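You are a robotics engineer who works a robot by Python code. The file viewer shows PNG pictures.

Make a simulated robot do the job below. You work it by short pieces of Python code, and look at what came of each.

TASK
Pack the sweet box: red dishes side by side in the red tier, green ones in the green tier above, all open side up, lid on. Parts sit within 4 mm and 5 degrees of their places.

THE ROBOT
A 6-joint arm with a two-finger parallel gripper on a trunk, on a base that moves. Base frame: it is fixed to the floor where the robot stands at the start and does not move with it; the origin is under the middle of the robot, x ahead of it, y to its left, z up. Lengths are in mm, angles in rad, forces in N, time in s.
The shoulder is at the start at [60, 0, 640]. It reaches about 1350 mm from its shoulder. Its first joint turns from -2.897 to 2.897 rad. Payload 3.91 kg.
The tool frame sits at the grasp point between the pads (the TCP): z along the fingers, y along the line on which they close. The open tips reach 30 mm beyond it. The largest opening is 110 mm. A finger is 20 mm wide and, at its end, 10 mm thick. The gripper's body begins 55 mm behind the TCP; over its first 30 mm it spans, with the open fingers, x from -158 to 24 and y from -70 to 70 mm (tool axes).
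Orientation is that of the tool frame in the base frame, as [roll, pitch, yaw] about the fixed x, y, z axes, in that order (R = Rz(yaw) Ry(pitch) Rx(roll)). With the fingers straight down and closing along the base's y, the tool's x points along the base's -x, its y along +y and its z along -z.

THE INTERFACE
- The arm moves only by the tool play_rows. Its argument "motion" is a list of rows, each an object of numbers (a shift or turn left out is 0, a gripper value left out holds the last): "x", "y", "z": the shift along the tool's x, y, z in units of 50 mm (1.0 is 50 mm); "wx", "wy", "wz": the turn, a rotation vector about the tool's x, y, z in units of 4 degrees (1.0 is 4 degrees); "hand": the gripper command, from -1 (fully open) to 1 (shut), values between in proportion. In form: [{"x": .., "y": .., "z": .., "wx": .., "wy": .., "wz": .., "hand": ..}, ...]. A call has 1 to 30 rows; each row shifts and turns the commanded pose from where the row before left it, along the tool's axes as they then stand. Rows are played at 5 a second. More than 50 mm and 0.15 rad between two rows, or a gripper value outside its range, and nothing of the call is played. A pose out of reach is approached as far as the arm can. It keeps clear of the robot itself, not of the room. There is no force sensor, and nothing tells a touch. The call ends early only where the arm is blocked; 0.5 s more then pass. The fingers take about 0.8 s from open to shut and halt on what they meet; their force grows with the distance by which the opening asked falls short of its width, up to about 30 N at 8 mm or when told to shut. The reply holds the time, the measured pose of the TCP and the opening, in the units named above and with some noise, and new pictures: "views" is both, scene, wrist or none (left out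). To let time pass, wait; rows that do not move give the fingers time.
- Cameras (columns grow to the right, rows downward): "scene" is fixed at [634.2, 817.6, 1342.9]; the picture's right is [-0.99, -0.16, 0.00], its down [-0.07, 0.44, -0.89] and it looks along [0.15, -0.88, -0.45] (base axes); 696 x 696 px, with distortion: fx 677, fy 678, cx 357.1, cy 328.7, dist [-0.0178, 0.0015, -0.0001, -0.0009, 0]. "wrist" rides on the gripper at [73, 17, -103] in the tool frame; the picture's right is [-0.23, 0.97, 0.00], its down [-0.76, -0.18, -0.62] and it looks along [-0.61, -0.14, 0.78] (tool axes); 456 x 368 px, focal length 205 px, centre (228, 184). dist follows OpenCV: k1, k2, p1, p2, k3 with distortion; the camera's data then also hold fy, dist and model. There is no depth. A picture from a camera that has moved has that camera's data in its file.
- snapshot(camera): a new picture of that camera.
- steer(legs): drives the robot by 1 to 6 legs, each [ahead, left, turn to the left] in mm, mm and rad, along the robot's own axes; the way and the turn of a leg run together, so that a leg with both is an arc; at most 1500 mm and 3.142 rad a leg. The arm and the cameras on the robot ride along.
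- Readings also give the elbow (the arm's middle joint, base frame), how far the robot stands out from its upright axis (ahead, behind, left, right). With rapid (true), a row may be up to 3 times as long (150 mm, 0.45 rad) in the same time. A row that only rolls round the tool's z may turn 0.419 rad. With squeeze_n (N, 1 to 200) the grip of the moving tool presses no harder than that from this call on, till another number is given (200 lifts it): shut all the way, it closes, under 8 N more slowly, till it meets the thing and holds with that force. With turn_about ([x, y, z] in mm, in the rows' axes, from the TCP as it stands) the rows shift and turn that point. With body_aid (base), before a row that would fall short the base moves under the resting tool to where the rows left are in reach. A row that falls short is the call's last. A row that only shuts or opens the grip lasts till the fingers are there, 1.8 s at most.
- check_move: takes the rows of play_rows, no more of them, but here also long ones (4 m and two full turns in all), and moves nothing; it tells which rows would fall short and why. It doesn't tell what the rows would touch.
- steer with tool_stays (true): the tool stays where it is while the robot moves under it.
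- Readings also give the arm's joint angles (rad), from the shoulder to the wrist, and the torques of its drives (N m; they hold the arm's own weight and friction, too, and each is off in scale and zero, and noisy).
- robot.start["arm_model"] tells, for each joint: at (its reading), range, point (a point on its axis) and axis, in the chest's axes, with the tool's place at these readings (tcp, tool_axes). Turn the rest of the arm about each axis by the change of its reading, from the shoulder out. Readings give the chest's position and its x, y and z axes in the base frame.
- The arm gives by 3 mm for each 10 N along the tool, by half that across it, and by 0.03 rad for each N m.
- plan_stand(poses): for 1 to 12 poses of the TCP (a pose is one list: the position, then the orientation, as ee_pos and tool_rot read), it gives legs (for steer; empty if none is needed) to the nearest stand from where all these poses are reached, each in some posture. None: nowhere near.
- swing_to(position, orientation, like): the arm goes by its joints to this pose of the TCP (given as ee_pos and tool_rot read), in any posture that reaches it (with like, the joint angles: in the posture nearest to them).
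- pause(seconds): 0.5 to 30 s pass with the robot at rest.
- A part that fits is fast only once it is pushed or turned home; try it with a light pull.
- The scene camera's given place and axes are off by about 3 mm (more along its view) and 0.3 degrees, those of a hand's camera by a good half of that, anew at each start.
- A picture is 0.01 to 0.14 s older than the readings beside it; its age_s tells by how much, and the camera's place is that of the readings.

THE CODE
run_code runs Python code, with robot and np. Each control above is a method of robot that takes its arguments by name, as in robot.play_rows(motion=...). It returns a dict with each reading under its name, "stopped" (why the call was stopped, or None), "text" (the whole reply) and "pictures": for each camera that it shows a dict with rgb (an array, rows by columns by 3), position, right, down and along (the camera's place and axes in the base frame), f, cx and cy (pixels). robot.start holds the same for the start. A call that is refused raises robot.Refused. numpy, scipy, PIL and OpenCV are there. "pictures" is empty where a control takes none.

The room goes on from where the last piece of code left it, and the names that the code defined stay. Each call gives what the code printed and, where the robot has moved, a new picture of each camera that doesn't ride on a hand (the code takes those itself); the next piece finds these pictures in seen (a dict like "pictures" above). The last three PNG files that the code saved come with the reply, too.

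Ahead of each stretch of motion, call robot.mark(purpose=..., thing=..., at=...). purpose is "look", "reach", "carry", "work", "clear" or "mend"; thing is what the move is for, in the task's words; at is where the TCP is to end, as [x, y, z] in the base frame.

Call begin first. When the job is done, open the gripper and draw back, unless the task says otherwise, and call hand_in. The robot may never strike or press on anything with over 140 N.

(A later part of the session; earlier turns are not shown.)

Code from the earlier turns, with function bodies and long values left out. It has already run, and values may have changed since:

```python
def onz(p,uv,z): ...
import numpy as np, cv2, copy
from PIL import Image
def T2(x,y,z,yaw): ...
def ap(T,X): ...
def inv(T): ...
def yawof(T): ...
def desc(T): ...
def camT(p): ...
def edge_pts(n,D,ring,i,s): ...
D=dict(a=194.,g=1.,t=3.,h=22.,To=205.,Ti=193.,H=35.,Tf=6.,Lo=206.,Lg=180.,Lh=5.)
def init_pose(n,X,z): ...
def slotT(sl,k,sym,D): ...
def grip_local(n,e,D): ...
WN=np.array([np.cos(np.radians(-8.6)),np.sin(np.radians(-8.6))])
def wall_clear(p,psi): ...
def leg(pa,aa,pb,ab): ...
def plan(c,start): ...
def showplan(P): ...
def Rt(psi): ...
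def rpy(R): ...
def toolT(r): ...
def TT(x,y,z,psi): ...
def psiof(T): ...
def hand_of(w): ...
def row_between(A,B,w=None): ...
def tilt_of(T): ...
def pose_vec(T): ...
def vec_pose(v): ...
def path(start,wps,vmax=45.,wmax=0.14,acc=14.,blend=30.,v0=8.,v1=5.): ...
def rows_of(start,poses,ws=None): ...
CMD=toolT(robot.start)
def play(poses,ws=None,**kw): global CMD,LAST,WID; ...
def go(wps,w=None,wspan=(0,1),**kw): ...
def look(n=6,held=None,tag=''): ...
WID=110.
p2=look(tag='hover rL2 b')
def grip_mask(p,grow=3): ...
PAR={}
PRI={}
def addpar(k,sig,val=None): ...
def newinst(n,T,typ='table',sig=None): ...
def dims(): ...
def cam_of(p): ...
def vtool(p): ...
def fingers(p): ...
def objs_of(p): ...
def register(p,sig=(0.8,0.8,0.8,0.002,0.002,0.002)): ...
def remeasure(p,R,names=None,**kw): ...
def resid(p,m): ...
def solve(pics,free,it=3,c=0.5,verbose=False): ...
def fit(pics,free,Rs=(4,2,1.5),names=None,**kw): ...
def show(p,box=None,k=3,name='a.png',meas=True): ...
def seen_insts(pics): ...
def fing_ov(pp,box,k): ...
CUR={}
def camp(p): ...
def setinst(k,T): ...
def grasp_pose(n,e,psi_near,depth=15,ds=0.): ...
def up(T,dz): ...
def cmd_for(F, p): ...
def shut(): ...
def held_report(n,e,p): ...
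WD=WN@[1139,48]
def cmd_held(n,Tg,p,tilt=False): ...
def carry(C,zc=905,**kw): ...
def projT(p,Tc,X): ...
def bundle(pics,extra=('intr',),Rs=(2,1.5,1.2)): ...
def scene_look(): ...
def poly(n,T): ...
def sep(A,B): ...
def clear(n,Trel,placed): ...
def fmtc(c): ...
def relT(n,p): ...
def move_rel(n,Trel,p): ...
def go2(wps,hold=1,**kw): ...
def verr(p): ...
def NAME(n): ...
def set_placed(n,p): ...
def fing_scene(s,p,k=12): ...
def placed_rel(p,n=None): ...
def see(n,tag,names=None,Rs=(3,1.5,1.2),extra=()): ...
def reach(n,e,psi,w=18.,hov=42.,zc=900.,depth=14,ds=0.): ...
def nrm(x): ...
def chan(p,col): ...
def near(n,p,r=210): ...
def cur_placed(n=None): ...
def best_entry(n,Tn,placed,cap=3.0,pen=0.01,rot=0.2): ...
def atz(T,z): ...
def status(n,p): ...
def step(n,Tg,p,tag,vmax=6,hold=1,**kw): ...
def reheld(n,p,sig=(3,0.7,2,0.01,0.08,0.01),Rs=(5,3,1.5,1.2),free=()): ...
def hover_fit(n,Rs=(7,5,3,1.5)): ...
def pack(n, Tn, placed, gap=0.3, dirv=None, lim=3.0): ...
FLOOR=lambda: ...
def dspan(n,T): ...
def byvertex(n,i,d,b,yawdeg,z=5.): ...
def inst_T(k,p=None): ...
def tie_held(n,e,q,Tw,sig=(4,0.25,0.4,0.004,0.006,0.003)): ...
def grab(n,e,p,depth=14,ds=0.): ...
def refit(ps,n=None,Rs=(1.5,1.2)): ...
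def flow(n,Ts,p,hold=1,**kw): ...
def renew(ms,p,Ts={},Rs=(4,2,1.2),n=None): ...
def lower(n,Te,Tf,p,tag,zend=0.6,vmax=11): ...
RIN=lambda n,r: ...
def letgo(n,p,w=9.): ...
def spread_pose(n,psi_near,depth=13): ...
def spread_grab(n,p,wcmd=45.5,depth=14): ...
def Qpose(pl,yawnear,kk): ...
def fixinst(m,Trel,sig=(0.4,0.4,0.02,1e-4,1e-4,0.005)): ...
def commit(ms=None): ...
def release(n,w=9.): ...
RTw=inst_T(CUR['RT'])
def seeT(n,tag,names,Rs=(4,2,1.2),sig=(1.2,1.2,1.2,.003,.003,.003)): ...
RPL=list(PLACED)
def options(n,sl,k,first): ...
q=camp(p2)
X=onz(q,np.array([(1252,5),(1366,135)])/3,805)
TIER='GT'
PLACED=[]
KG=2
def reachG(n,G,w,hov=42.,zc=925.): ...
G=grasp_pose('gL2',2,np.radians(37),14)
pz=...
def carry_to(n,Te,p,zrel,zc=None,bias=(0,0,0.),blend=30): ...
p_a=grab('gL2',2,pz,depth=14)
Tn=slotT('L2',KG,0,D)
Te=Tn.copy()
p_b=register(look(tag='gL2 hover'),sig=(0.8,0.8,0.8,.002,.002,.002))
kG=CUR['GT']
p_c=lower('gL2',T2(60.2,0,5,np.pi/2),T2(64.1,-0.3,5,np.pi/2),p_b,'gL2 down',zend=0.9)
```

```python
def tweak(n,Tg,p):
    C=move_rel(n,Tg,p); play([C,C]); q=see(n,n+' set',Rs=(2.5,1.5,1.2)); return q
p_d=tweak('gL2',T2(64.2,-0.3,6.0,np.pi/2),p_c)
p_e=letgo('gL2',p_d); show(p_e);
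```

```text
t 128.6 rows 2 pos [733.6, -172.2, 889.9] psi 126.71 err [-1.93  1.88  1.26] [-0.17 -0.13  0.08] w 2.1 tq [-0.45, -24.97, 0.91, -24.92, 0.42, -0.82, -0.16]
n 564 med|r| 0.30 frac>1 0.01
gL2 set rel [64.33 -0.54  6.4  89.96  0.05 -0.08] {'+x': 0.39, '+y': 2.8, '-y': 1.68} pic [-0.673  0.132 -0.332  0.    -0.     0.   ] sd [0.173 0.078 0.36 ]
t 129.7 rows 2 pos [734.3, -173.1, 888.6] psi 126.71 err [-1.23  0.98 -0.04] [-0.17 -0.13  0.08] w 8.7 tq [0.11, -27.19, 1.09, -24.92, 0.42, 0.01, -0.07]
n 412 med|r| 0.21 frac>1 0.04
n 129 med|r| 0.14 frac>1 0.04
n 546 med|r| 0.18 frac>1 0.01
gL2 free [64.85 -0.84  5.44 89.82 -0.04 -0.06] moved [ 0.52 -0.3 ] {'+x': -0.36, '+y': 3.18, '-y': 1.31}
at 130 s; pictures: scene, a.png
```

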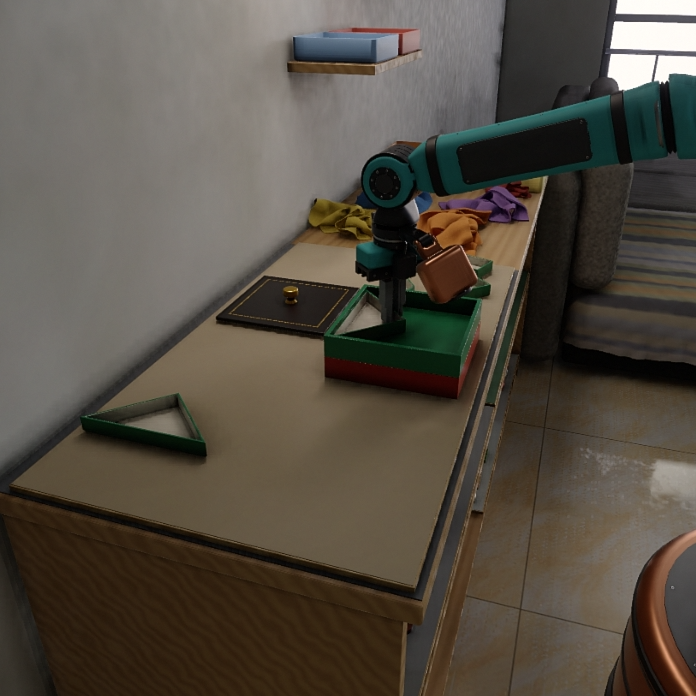

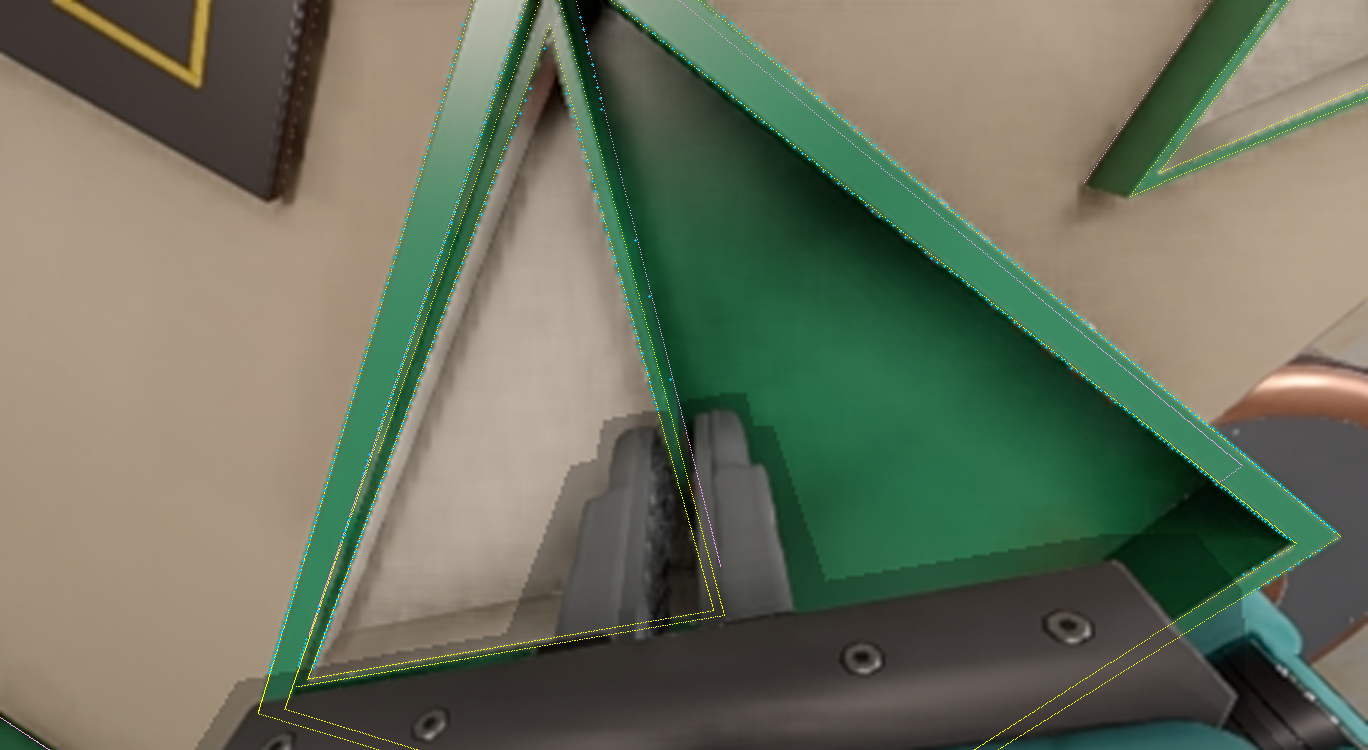

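```python
G=grasp_pose('gL1',1,np.radians(127),14); print(pose_vec(G),wall_clear(G[:3,3],psiof(G)))
reachG('gL1',G,18,zc=930); p_f=hover_fit('gL1'); verr(p_f); show(p_f);
```

```text
[982.181  96.998 847.816   2.214   0.      0.      0.   ] 80.60374390233346
t 133.5 rows 13 pos [984.3, 97.2, 888.5] psi 127.06 err [ 2.12  0.2  -1.32] [ 0.22 -0.16 -0.08] w 18.6 tq [0.15, -42.66, 0.98, -25.35, 0.44, -0.01, -0.09]
n 250 med|r| 0.19 frac>1 0.06
n 238 med|r| 0.18 frac>1 0.01
gL1 moved by [-0.37  0.39  0.    0.04] pic [ 0.001 -0.004  0.121 -0.    -0.    -0.   ]
hover gL1    vis [ 1.56 -0.42 -1.58] [ 0.34 -0.21 -0.08] camdata [0.7  0.7  0.06] [ 0.44 -0.16 -0.03] read [ 2.12  0.2  -1.32] [ 0.22 -0.16 -0.08]
at 134 s; pictures: scene, a.png
```

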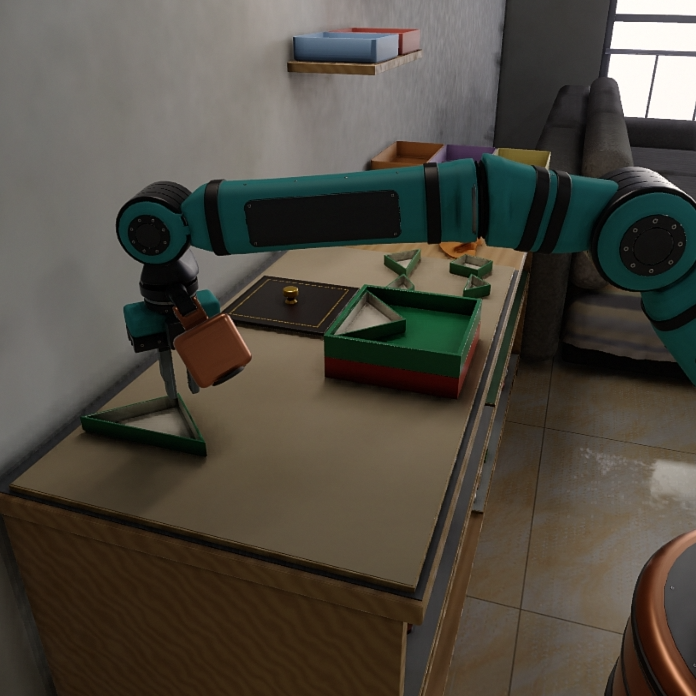

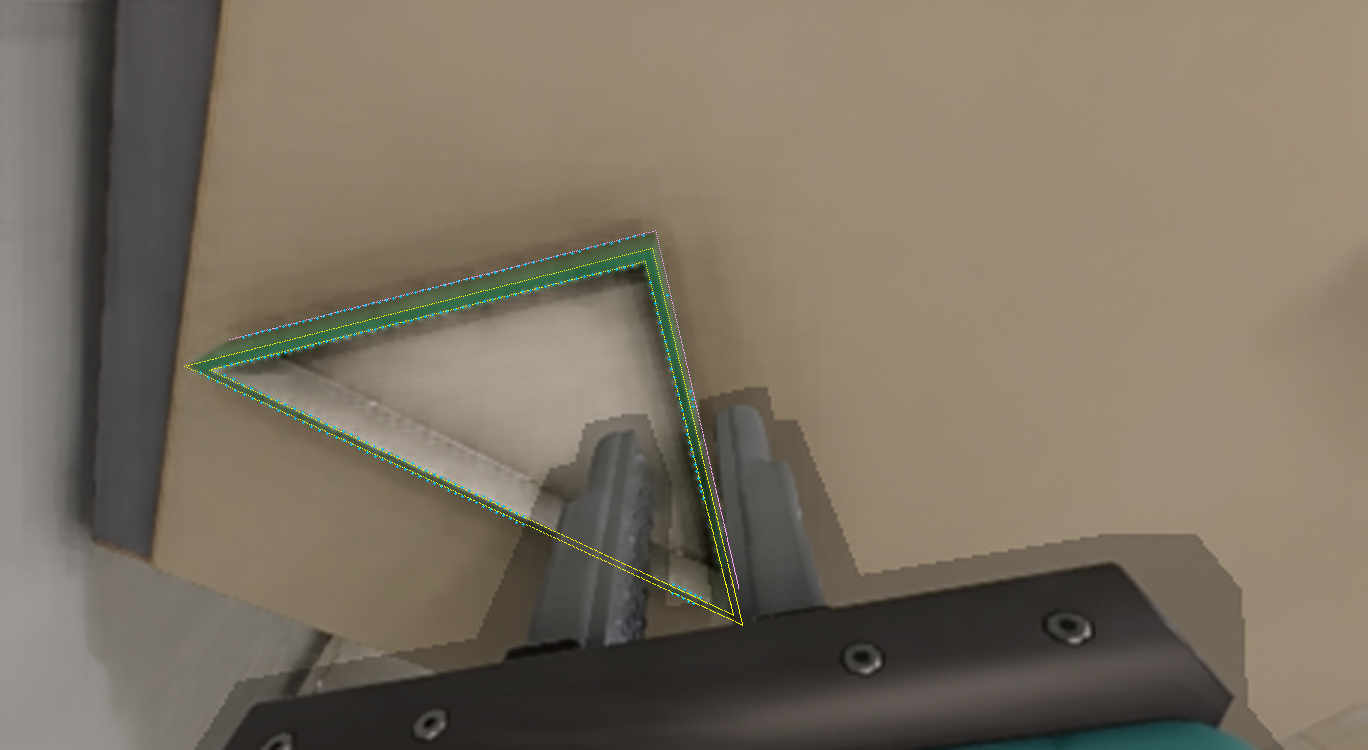

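```python
def grab(n,e,p,depth=14,ds=0.):
    G=grasp_pose(n,e,psiof(CMD),depth,ds); C=cmd_for(G,p); print('shift',(C[:3,3]-CMD[:3,3]).round(1),np.degrees(psiof(C)-psiof(CMD)).round(1))
    ps=path(CMD,[up(C,22),C],blend=10,vmax=25,acc=7,v0=6,v1=2)
    play(ps+[C,C],[None]*(len(ps)+1)+[0.])
    q=register(look(tag=n+' shut'),sig=(1.0,1.0,1.0,.003,.003,.003)); Tw=inst_T(CUR[n]); q['skip']=[m for m in CUR if m not in near(n,q)]
    oth=[m for m in near(n,q) if m!=n]; sz=1.0
    try:
        sd=fit([q],[q['key']],Rs=(3,1.5),names=oth); sz=max(0.4,sd[q['key']][2])
    except Exception as ex: print('no neighbours')
    k=tie_held(n,e,q,Tw,sig=(4,0.25,sz,0.004,0.006,0.003)); sd=fit([q],[k],Rs=(5,3,1.5,1.2),names=[n]); print(PAR[k],sd[k]); held_report(n,e,q); verr(q); return q
p_g=grab('gL1',1,p_f,depth=14)
Tn=slotT('L1',KG,0,D); pl=cur_placed(); Te=best_entry('gL1',Tn,pl); print(desc(Tn),desc(Te),fmtc(clear('gL1',Te,pl)))
carry_to('gL1',Te,p_g,D['H']+5,zc=938,bias=(-0.7,1.2,0))
p_h=see('gL1','gL1 hover',Rs=(4,2,1.2)); verr(p_h)
def refit(ps,n=None,Rs=(1.5,1.2),tier=False):
    nm=[TIER]+PLACED+([n] if n and n not in PLACED else [])
    return fit(ps,[q['key'] for q in ps]+[CUR[m] for m in PLACED]+([CUR[TIER],'floorGT'] if tier else []),Rs=Rs,names=nm)
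refit([p_e,p_h],'gL1',tier=True); print(PAR['floorGT'],desc(inv(RTw)@inst_T(CUR['GT']))); status('gL1',p_h)
Image.fromarray(np.vstack([show(p_g,name=None),show(p_h,name=None)])).save('a.png')
```

```text
shift [ -1.9   0.8 -40.4] -0.3
t 135.4 rows 7 pos [979.9, 98.7, 848.8] psi 126.66 err [-0.37  0.91 -0.6 ] [ 0.12 -0.19 -0.03] w 2.5 tq [-0.53, -41.8, 0.83, -25.3, 0.34, 0.1, 0.01]
n 273 med|r| 0.16 frac>1 0.00
n 273 med|r| 0.15 frac>1 0.00
[-0.141  0.256 -0.055  0.002 -0.003  0.001] [0.148 0.117 0.296 0.003 0.005 0.002]
rim point in finger frame [ 0.62  0.26 16.69] depth 13.3 wall yaw 0.03 tilt [0.19 0.11]
gL1 shut     vis [ 1.39  0.48 -0.84] [ 0.24 -0.24 -0.  ] camdata [-0.32  1.81  1.34] [ 0.11 -0.18  0.12] read [-0.37  0.91 -0.6 ] [ 0.12 -0.19 -0.03]
[  0.    63.76   5.   180.     0.     0.  ] [ -0.09  62.58   5.   180.     0.     0.  ] {'+x': 2.34, '-x': 2.15, '+y': 2.21, 'gL2': 2.17}
lowest over the box 21.4
t 139.2 rows 15 pos [681.2, -101.3, 922.5] psi 126.66 err [0.39 2.16 0.99] [-0.14 -0.26  0.06] w 2.5 tq [-0.55, -22.22, 0.92, -26.38, 0.46, -0.04, 0.0]
n 985 med|r| 0.20 frac>1 0.00
gL1 hover rel [  0.72  62.19  36.33 179.68   0.56   0.17] {'+x': 1.36, '-x': 3.14, '+y': 2.08, 'gL2': 1.25} pic [ 1.115 -0.188 -1.097 -0.001  0.007 -0.001] sd [0.129 0.132 0.129]
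gL1 hover    vis [ 0.3   1.13 -0.43] [-0.32 -0.37  0.6 ] camdata [-1.64  2.45  2.44] [-0.18 -0.3   0.24] read [0.39 2.16 0.99] [-0.14 -0.26  0.06]
n 1581 med|r| 0.18 frac>1 0.01
[0.983] [-1.03  0.83 35.69  0.3   0.02  0.08]
   gL2 [64.56 -0.71  6.19 89.89] {'+x': 0.05, '+y': 3.02, '-y': 1.47}
gL1 [  0.38  62.27  36.64 179.77   0.41   0.11] {'+x': 1.75, '-x': 2.75, '+y': 2.14, 'gL2': 1.29}
at 139 s; pictures: scene, a.png
```

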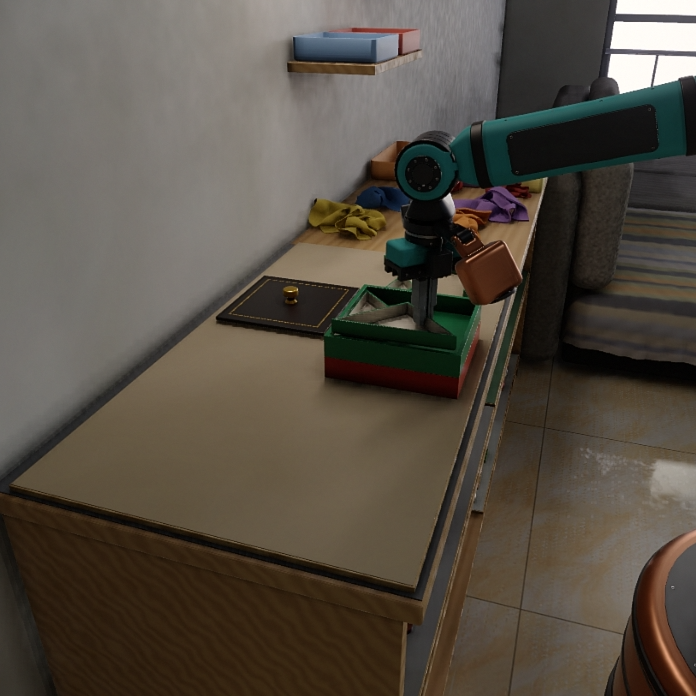

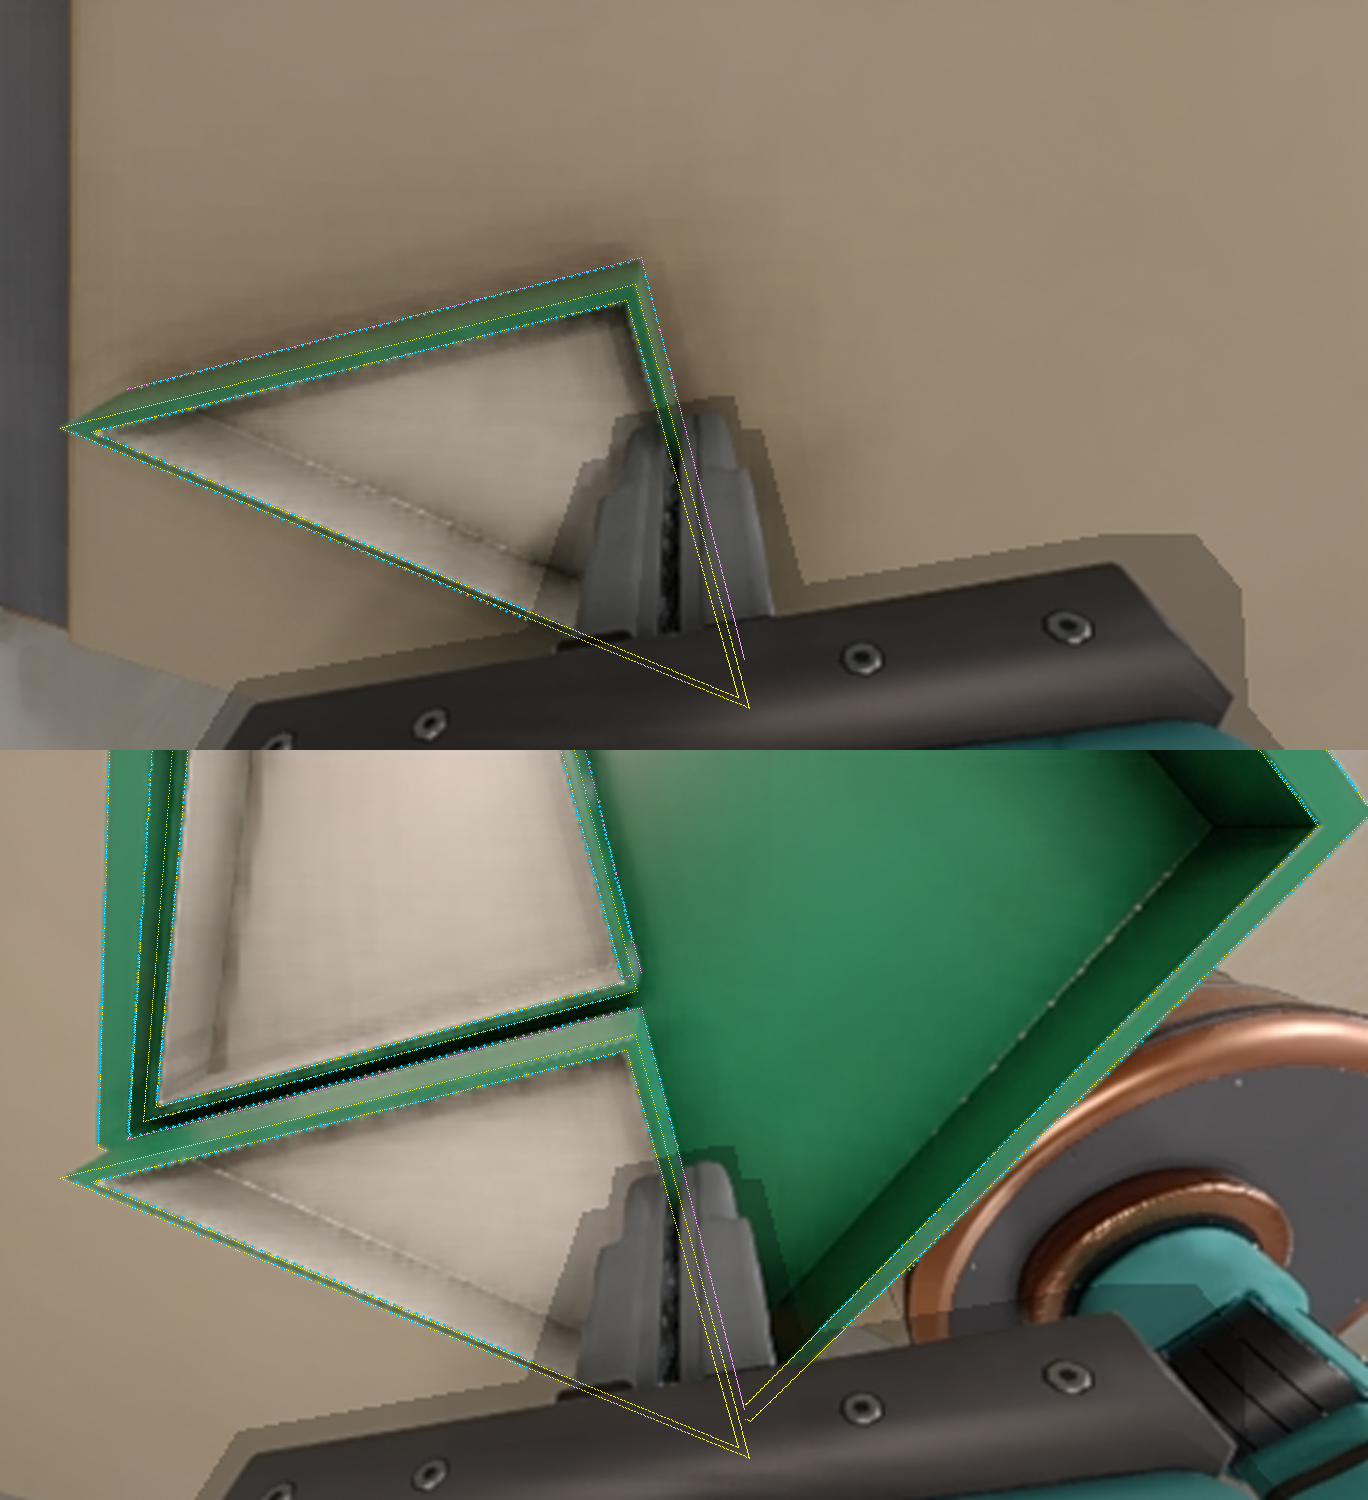

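```python
commit(); kG=CUR['GT']; setinst(kG,inst_T(kG))
Te=best_entry('gL1',Tn,cur_placed()); print(desc(Te),fmtc(clear('gL1',Te,cur_placed())))
flow('gL1',[atz(Te,34.5),atz(Te,30.2)],p_h,vmax=3,blend=1)
p_i=see('gL1','gL1 rim',Rs=(2.5,1.5,1.2)); verr(p_i)
T=relT('gL1',p_i); c=clear('gL1',T,placed_rel(p_i,'gL1'))
if min(c.values())>1.1:
    Tm=T2(*(0.5*(T[:2,3]+Te[:2,3])),5,yawof(T)); Tf=T2(0.6,64.0,5,np.pi)
    p_j=lower('gL1',Tm,Tf,p_i,'gL1 down',zend=0.7,vmax=9); show(p_j)
else: show(p_i)
```

```text
[ -0.16  62.68   5.   180.     0.     0.  ] {'+x': 2.4, '-x': 2.09, '+y': 2.11, 'gL2': 2.05}
t 140.2 rows 4 pos [679.7, -101.3, 915.7] psi 126.94 err [-0.73  1.83  0.63] [-0.08  0.25  0.15] w 2.5 tq [-0.55, -22.96, 1.14, -25.1, 0.41, 0.26, -0.16]
n 1013 med|r| 0.20 frac>1 0.00
gL1 rim rel [  -1.21   63.21   29.93 -179.91    0.58   -0.36] {'+x': 3.5, '-x': 0.99, '+y': 1.43, 'gL2': 3.1} pic [-0.215  0.654 -0.971 -0.001  0.003 -0.001] sd [0.112 0.121 0.124]
gL1 rim      vis [-1.33  1.61 -0.87] [-0.18  0.14  0.52] camdata [-1.94  2.07  1.88] [-0.01  0.23  0.36] read [-0.73  1.83  0.63] [-0.08  0.25  0.15]
at 140 s; pictures: scene, a.png
```

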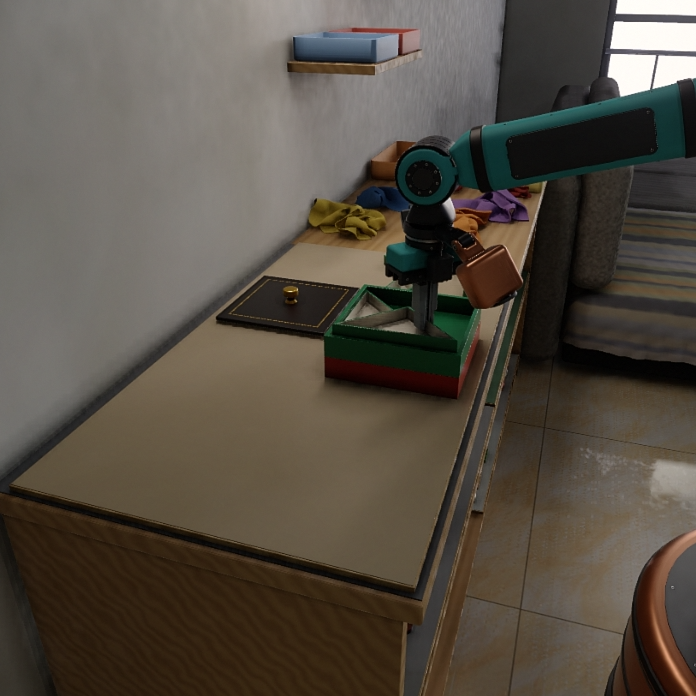

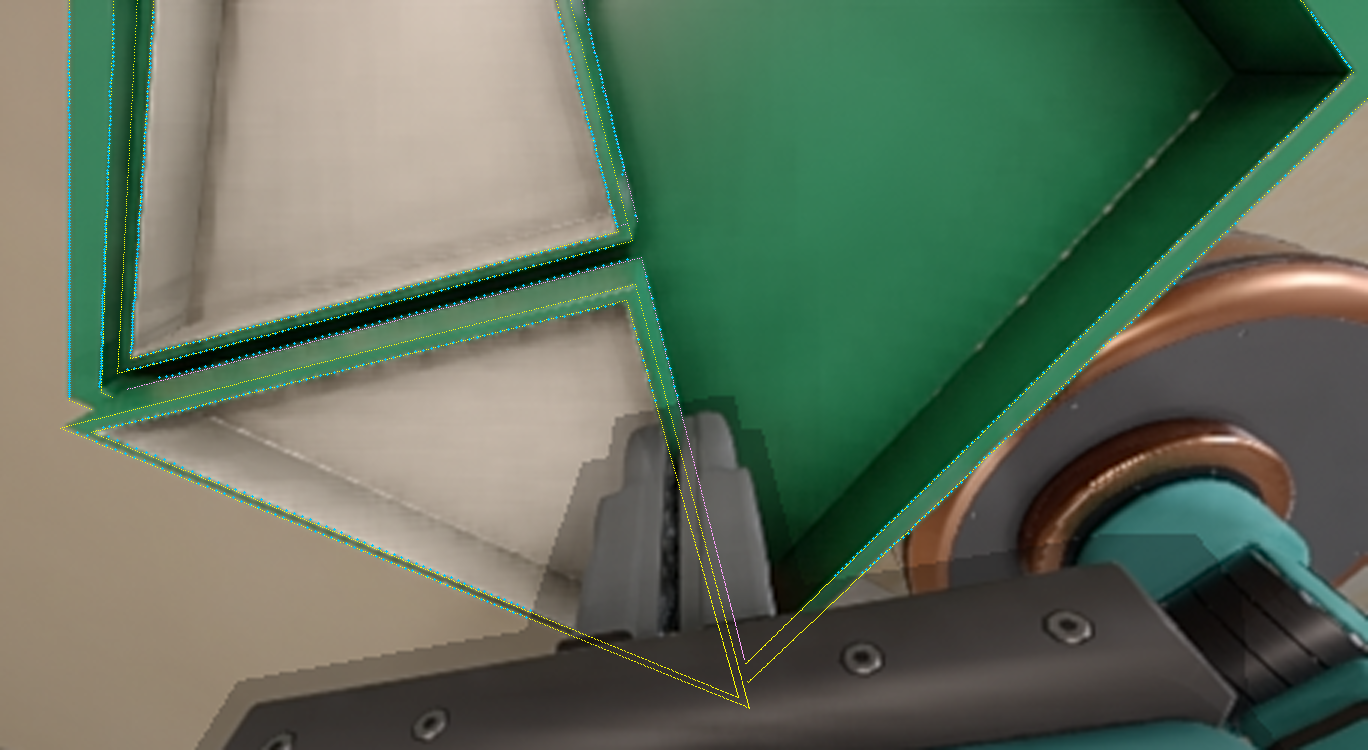

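```python
p_j=lower('gL1',T2(-0.3,62.8,5,np.pi),T2(0.8,63.9,5,np.pi),p_i,'gL1 down',zend=0.4,vmax=9); show(p_j);
```

```text
t 141.6 rows 6 pos [681.6, -99.5, 893.2] psi 126.83 err [-0.86  3.21  1.68] [-0.11  0.21  0.2 ] w 2.5 tq [-0.61, -22.85, 1.1, -25.48, 0.6, -0.02, -0.15]
n 958 med|r| 0.22 frac>1 0.00
gL1 down rel [   1.16   64.25    7.58 -179.89    0.46   -0.53] {'+x': 1.15, '-x': 3.35, '+y': 0.36, 'gL2': 2.15} pic [-0.835  0.91  -0.559  0.003  0.001 -0.   ] sd [0.076 0.148 0.115]
gL1 down     vis [-0.96  1.74  0.18] [-0.06  0.29  0.38] camdata [-0.96  1.94  2.53] [0.03 0.16 0.33] read [-0.86  3.21  1.68] [-0.11  0.21  0.2 ]
at 142 s; pictures: scene, a.png
```

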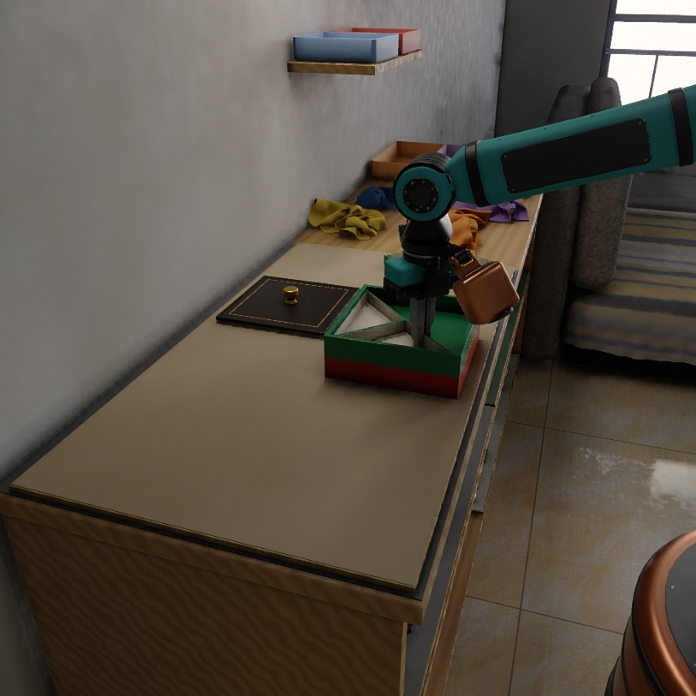

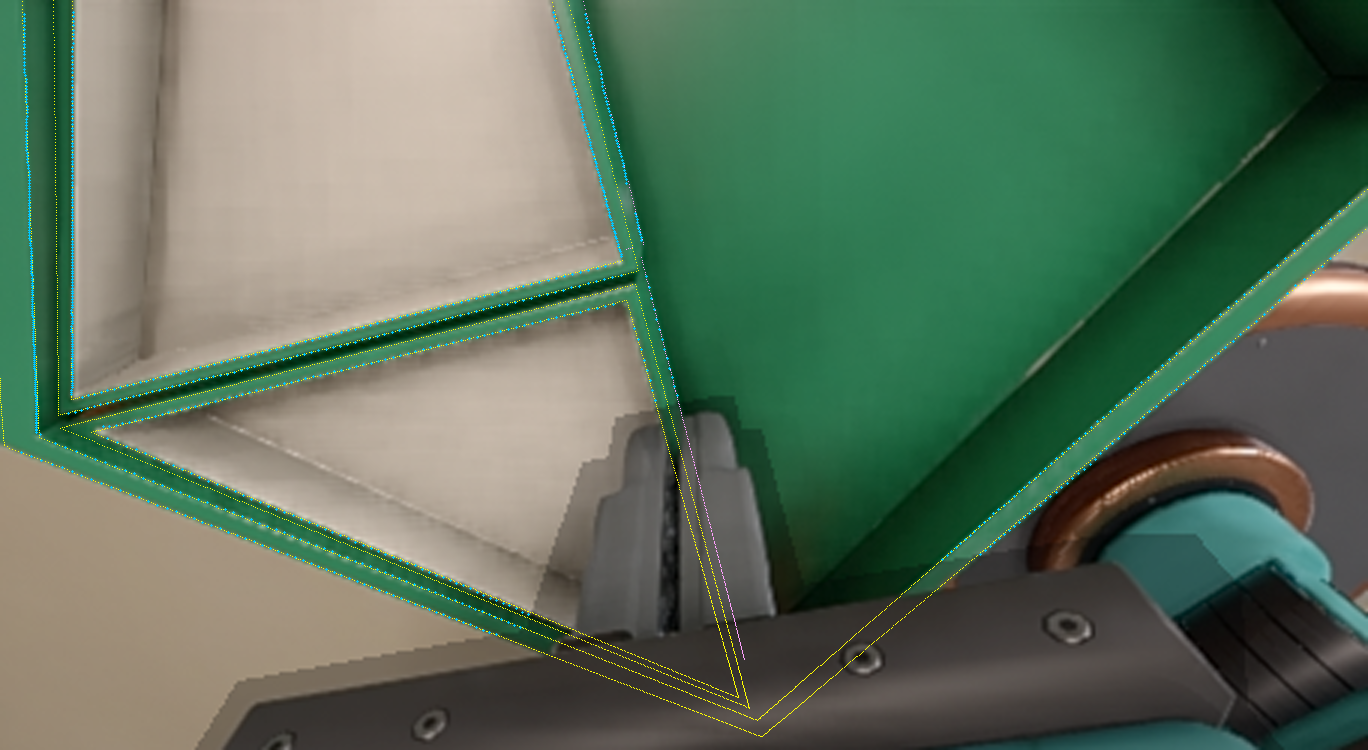

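```python
dv=np.array([-1,-1])/2**.5; bv=np.array([-1,1])/2**.5
def letgo(n,p,w=9.,dz=0.):
    if dz: play([up(CMD,dz)])
    release(n,w); T0=relT(n,p); k=set_placed(n,p)
    q=register(look(tag=n+' free'),sig=(1.5,1.5,1.5,.003,.003,.003))
    fit([q],[q['key']],Rs=(3,1.5),names=[m for m in [TIER]+PLACED if m!=n])
    fit([q],[k],Rs=(5,3,1.5),names=[n],rings=RIN)
    fit([q],[k,q['key']],Rs=(1.2,),names=[TIER]+PLACED)
    T=relT(n,q); q['moved']=np.linalg.norm(T[:2,3]-T0[:2,3]); print(n,'free',desc(T),'moved',(T[:2,3]-T0[:2,3]).round(2),fmtc(clear(n,T,placed_rel(q,n))),dspan(n,T)); return q
p_k=letgo('gL1',p_j,dz=-1.0); print(dspan('gL2',cur_placed()['gL2'])); c1=show(p_k,name=None)
if p_k['moved']<1.2:
    commit(); G=grasp_pose('gM',1,np.radians(82),14); reachG('gM',G,18,zc=928); p_l=hover_fit('gM'); verr(p_l); c1=np.vstack([c1,show(p_l,name=None)])
Image.fromarray(c1).save('a.png')
```

```text
t 142.2 rows 1 pos [683.2, -102.3, 892.1] psi 126.94 err [0.74 0.41 1.58] [0.01 0.25 0.15] w 2.5 tq [-0.64, -22.63, 0.61, -25.4, 0.35, 0.08, -0.07]
t 142.9 rows 2 pos [682.1, -100.6, 891.6] psi 126.94 err [-0.36  2.11  1.08] [0.01 0.16 0.16] w 8.7 tq [0.08, -22.65, 0.76, -25.23, 0.4, 0.11, -0.07]
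n 816 med|r| 0.23 frac>1 0.00
n 133 med|r| 0.18 frac>1 0.08
n 965 med|r| 0.25 frac>1 0.00
gL1 free [   2.03   63.86    6.08 -179.84   -0.02   -0.08] moved [ 0.87 -0.39] {'+x': 0.3, '-x': 4.19, '+y': 0.67, 'gL2': 1.22} (np.float64(-134.81), np.float64(-2.12))
(np.float64(-133.33), np.float64(-0.76))
t 146.3 rows 14 pos [735.5, -525.5, 888.1] psi 81.05 err [-0.07  1.36 -1.72] [ 0.14 -0.02  0.21] w 18.1 tq [-0.63, -38.13, 0.91, -25.33, 0.31, -0.1, -0.07]
n 468 med|r| 0.18 frac>1 0.10
n 461 med|r| 0.16 frac>1 0.11
gM moved by [-4.96  5.87  0.    0.41] pic [ 0.014 -0.019 -0.181 -0.001  0.     0.   ]
hover gM     vis [ 0.72  0.41 -2.56] [ 0.22 -0.08  0.27] camdata [ 0.92  1.82 -0.61] [0.32 0.03 0.24] read [-0.07  1.36 -1.72] [ 0.14 -0.02  0.21]
at 146 s; pictures: scene, a.png
```

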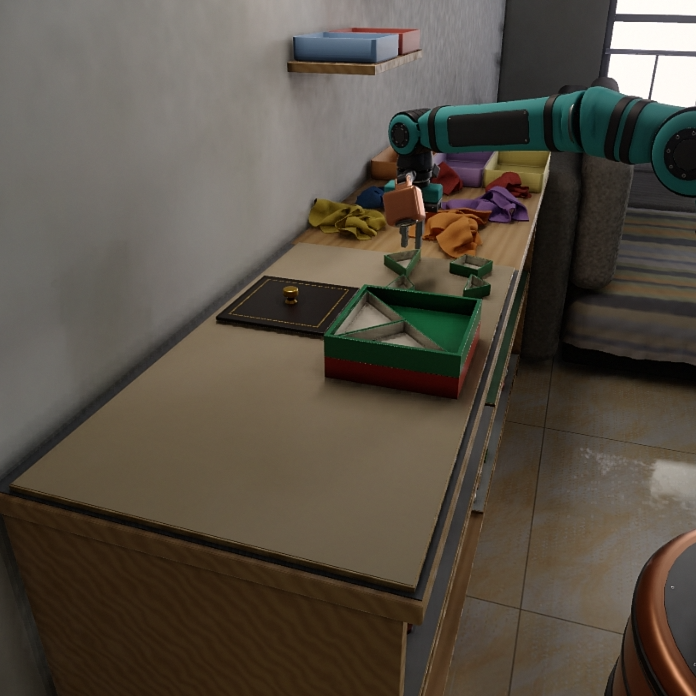

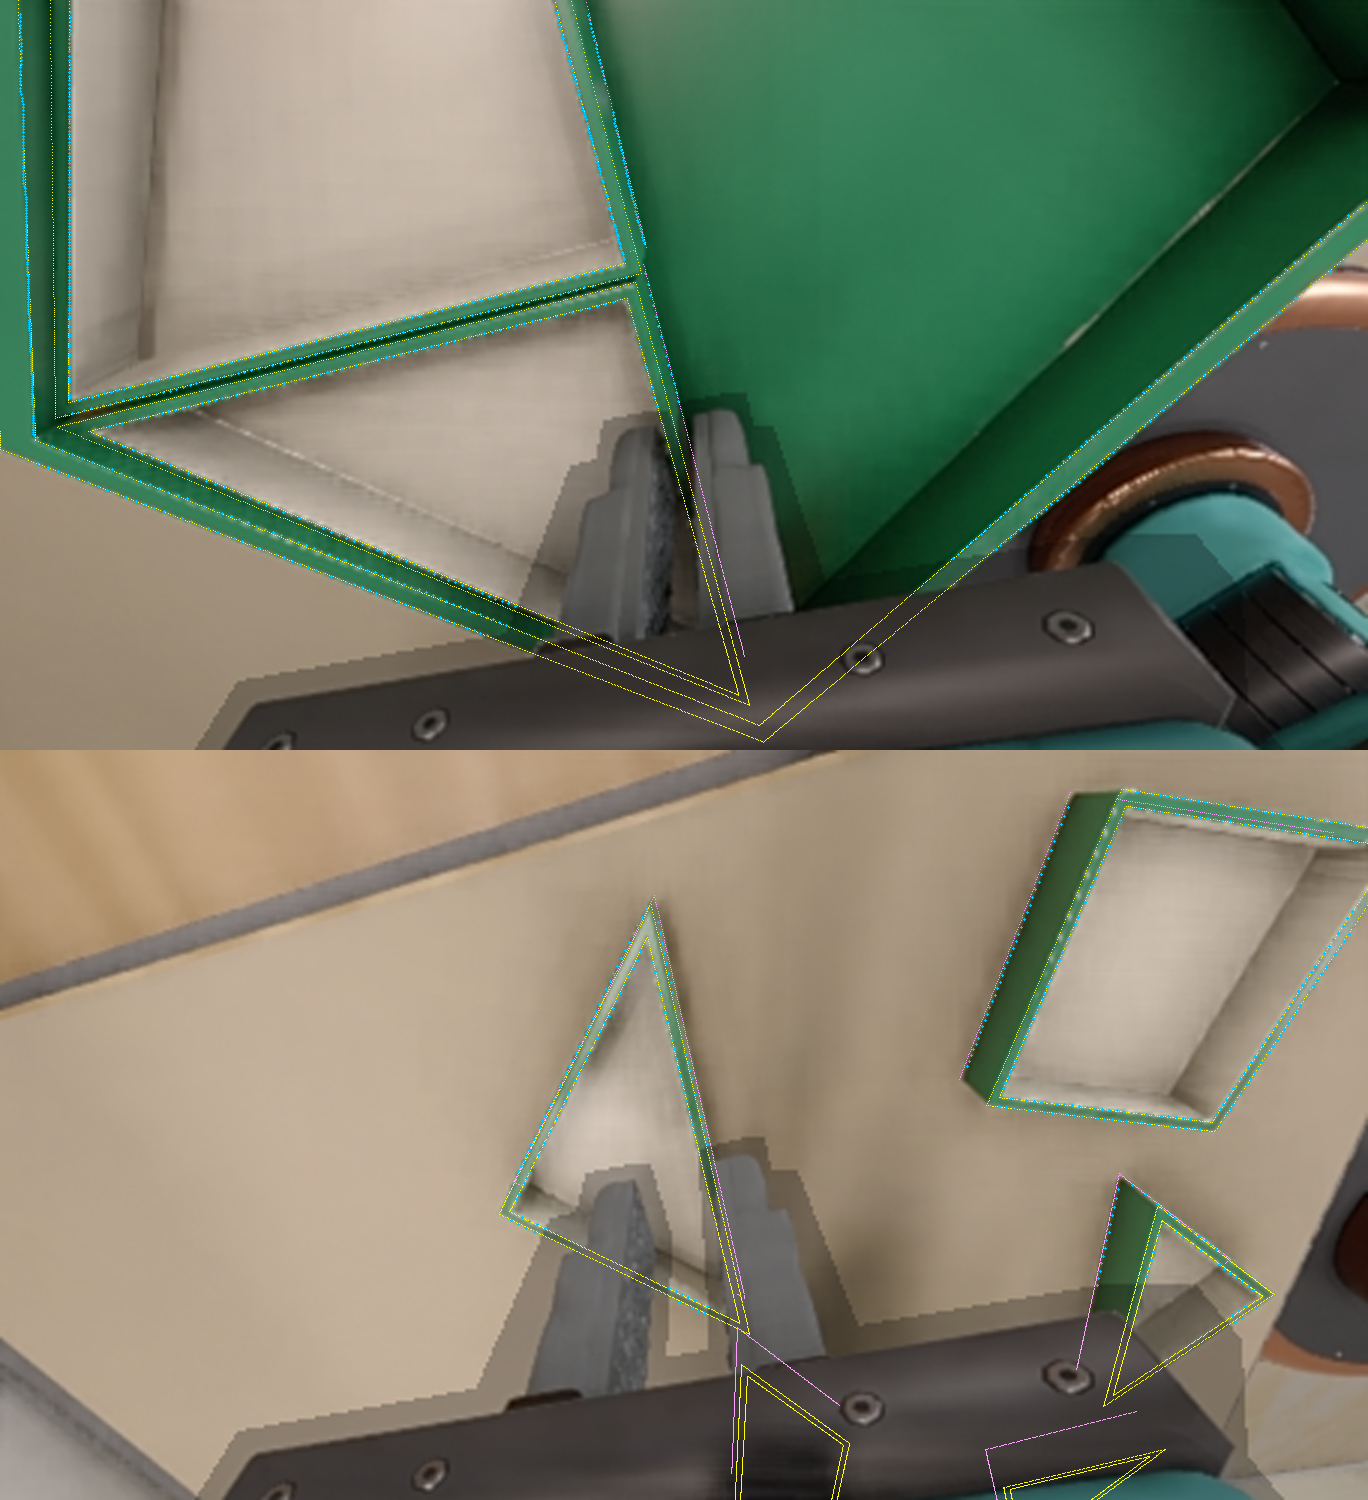

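```python
for n in ['gP','gS1','gS2','gQ','gM']: print(n,desc(inst_T(CUR[n])))
fit([p_b,p_c],[CUR['gS2']],Rs=(6,3,1.5),names=['gS2']); fit([pz],[CUR['gP']],Rs=(6,3,1.5),names=['gP'])
for n in ['gP','gS1','gS2','gQ','gM']: setinst(CUR[n],inst_T(CUR[n])); print(n,desc(inst_T(CUR[n])))
p_m=grab('gM',1,p_l,depth=14)
Tn=slotT('M',KG,0,D); Tf=pack('gM',Tn,{},0.45,np.array([-1,-1.])); Te=Tf.copy(); Te[:2,3]+=[3.5,3.5]; print(desc(Tn),desc(Tf))
carry_to('gM',Te,p_m,D['H']+6,zc=938,bias=(-1,1.2,0))
p_n=see('gM','gM hover',Rs=(4,2,1.2)); verr(p_n)
refit([p_k,p_n],'gM',tier=True); print(PAR['floorGT'],desc(inv(RTw)@inst_T(CUR['GT']))); status('gM',p_n)
Image.fromarray(np.vstack([show(p_m,name=None),show(p_n,name=None)])).save('a.png')
```

```text
gP [ 749.82 -369.9   810.99  -20.75    0.      0.  ]
gS1 [ 601.43 -411.24  810.99   -8.62    0.     -0.  ]
gS2 [ 640.97 -306.78  810.99  137.08    0.      0.  ]
gQ [ 609.61 -523.16  810.99   16.43    0.      0.  ]
gM [ 750.82 -524.23  810.99  -53.68   -0.     -0.  ]
n 255 med|r| 0.24 frac>1 0.13
n 21 med|r| 0.26 frac>1 0.00
gP [ 747.79 -370.74  810.99  -22.76    0.      0.  ]
gS1 [ 601.43 -411.24  810.99   -8.62    0.     -0.  ]
gS2 [ 640.85 -305.68  810.99  136.44    0.      0.  ]
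gQ [ 609.61 -523.16  810.99   16.43    0.      0.  ]
gM [ 750.82 -524.23  810.99  -53.68   -0.     -0.  ]
shift [ -5.7   5.3 -39.4] 0.2
t 148.2 rows 7 pos [730.6, -521.2, 851.4] psi 81.22 err [0.73 0.36 1.02] [ 0.13 -0.12 -0.02] w 2.2 tq [-0.57, -37.49, 1.21, -25.82, 0.37, -0.03, 0.0]
n 288 med|r| 0.30 frac>1 0.11
n 166 med|r| 0.18 frac>1 0.00
[ 0.063  0.098 -0.201  0.001 -0.001 -0.001] [0.155 0.126 0.271 0.003 0.006 0.002]
rim point in finger frame [ 0.11  0.1  18.51] depth 11.5 wall yaw -0.08 tilt [0.07 0.08]
gM shut      vis [1.72 0.37 0.16] [ 0.15 -0.22 -0.16] camdata [0.4  1.02 1.89] [ 0.14 -0.13 -0.09] read [0.73 0.36 1.02] [ 0.13 -0.12 -0.02]
[-63.76 -63.76   5.   180.     0.     0.  ] [-64.36 -64.36   5.   180.     0.     0.  ]
lowest over the box 20.1
t 153.1 rows 24 pos [653.7, -177.9, 925.4] psi -52.92 err [-0.18  1.58  1.03] [0.43 0.03 0.06] w 2.2 tq [-0.42, -22.67, 0.91, -25.81, 0.3, -0.3, -0.04]
n 638 med|r| 0.23 frac>1 0.01
gM hover rel [ -62.65  -60.1    38.38 -179.68    0.16    0.15] {'-x': 1.8, '-y': 4.52} pic [-0.812  1.23  -0.418 -0.002  0.003 -0.002] sd [0.105 0.18  0.184]
gM hover     vis [-2.61  2.36  0.03] [ 0.32 -0.1   0.18] camdata [-0.94  0.03  2.22] [ 0.53 -0.01  0.01] read [-0.18  1.58  1.03] [0.43 0.03 0.06]
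n 1600 med|r| 0.19 frac>1 0.00
[1.092] [-0.68  0.52 35.24  0.4   0.03  0.06]
   gL2 [64.14 -0.42  6.58 89.81] {'+x': 0.35, '+y': 2.76, '-y': 1.73, 'gL1': 0.94}
   gL1 [   1.85   64.04    6.61 -179.88] {'+x': 0.46, '-x': 4.03, '+y': 0.54, 'gL2': 0.94}
gM [ -62.65  -59.89   38.57 -179.67    0.25    0.06] {'-x': 1.79, '-y': 4.73}
at 153 s; pictures: scene, a.png
```

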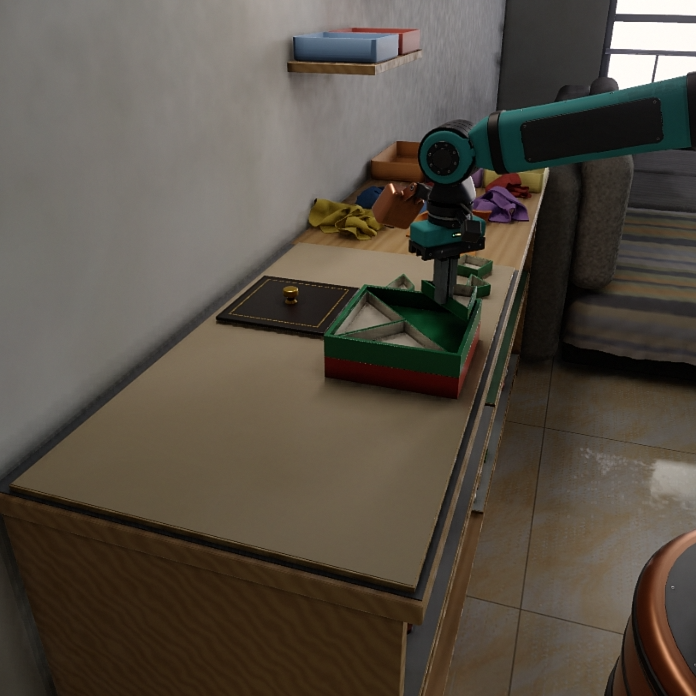

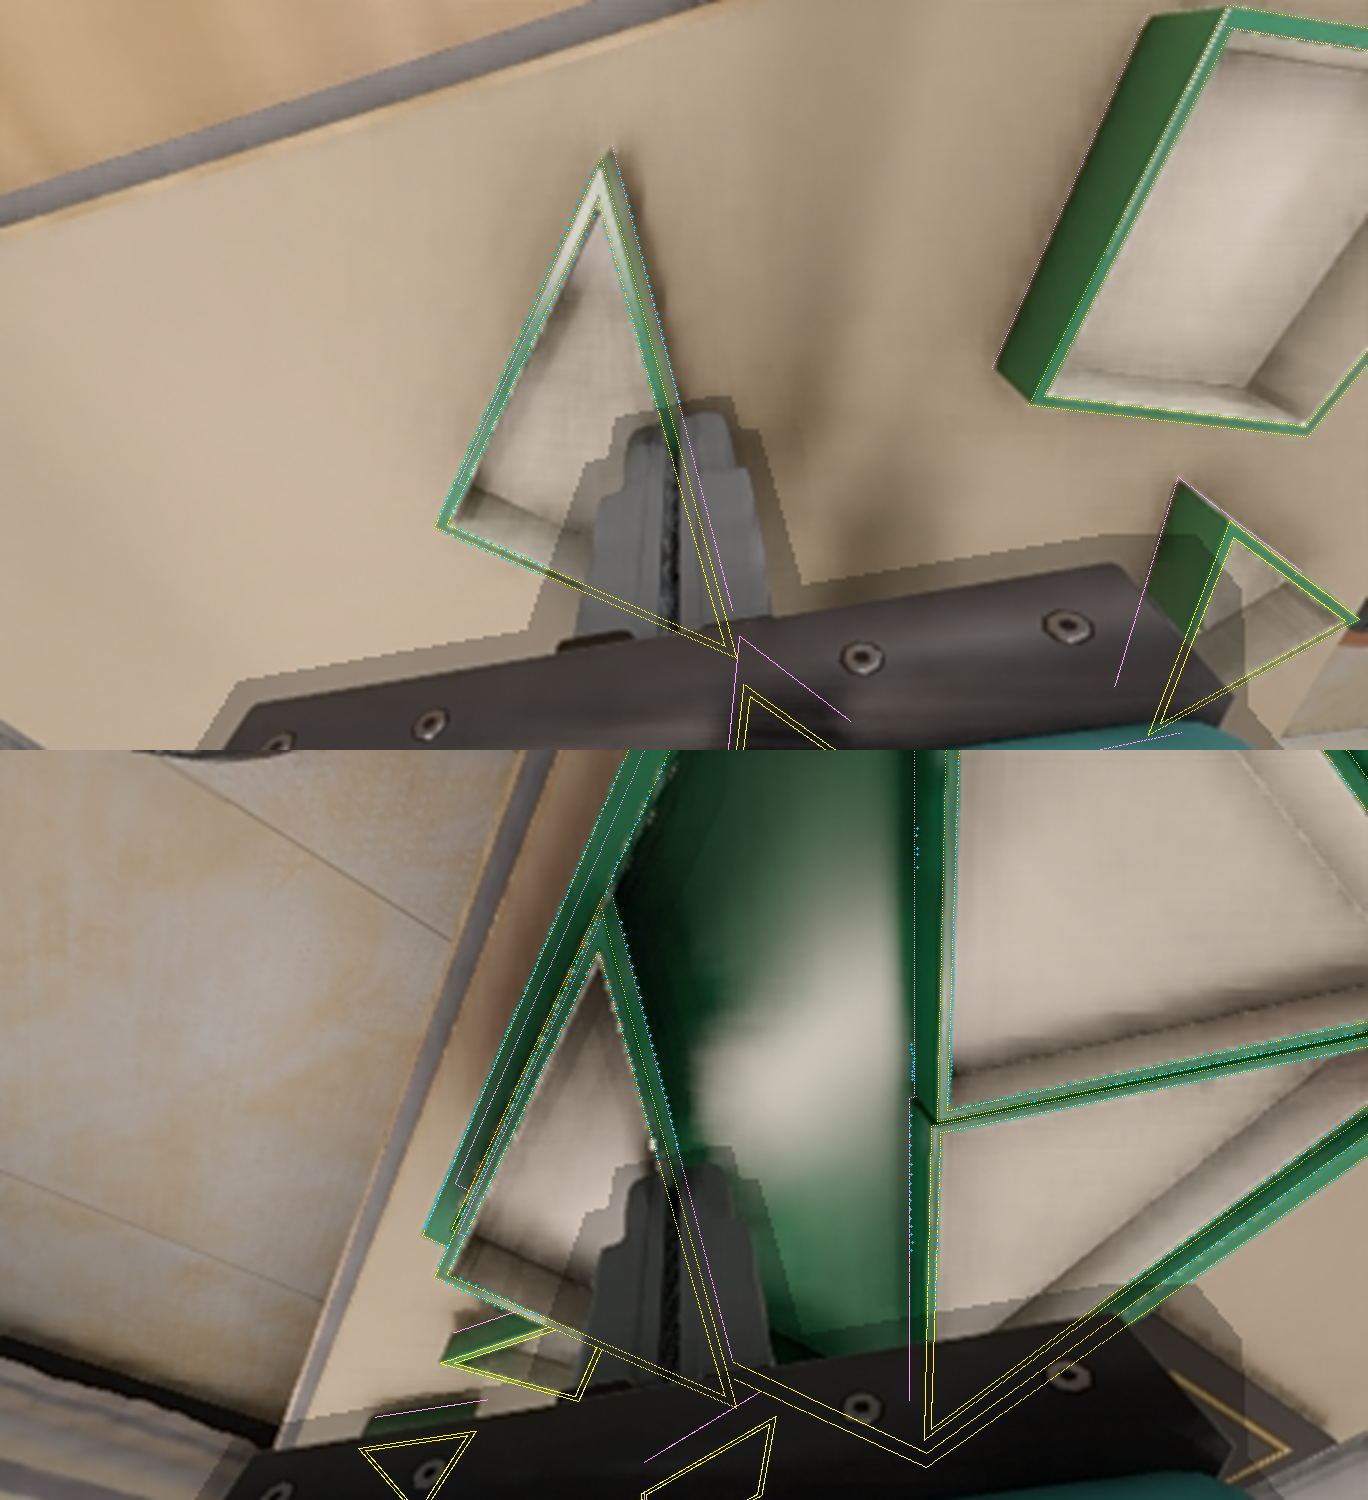

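```python
setinst(CUR['gP'],T2(744.5,-363.8,PAR['zt'][0],np.radians(-20.4)))
kG=CUR['GT']; setinst(kG,inst_T(kG)); PAR['floorGT'][0]=1.2; PRI['floorGT']=(np.array([1.2]),np.array([0.4])); commit()
p_o=lower('gM',T2(-61.3,-60.5,5,np.pi),T2(-64.3,-64.3,5,np.pi),p_n,'gM down',zend=0.7); show(p_o);
```

```text
t 154.6 rows 7 pos [652.2, -182.8, 893.7] psi -53.38 err [0.54 0.93 1.  ] [ 0.3   0.15 -0.  ] w 2.2 tq [0.28, -22.66, 0.91, -25.4, 0.09, -0.25, -0.05]
n 809 med|r| 0.18 frac>1 0.02
gM down rel [-63.62 -63.96   6.6  179.82   0.14   0.1 ] {'-x': 1.07, '-y': 0.64} pic [-0.269 -0.009 -0.274 -0.     0.003  0.   ] sd [0.064 0.113 0.112]
gM down      vis [-1.45  2.26 -0.52] [ 0.24 -0.02  0.17] camdata [-0.34  1.15  1.53] [ 0.32 -0.04  0.  ] read [0.54 0.93 1.  ] [ 0.3   0.15 -0.  ]
at 155 s; pictures: scene, a.png
```

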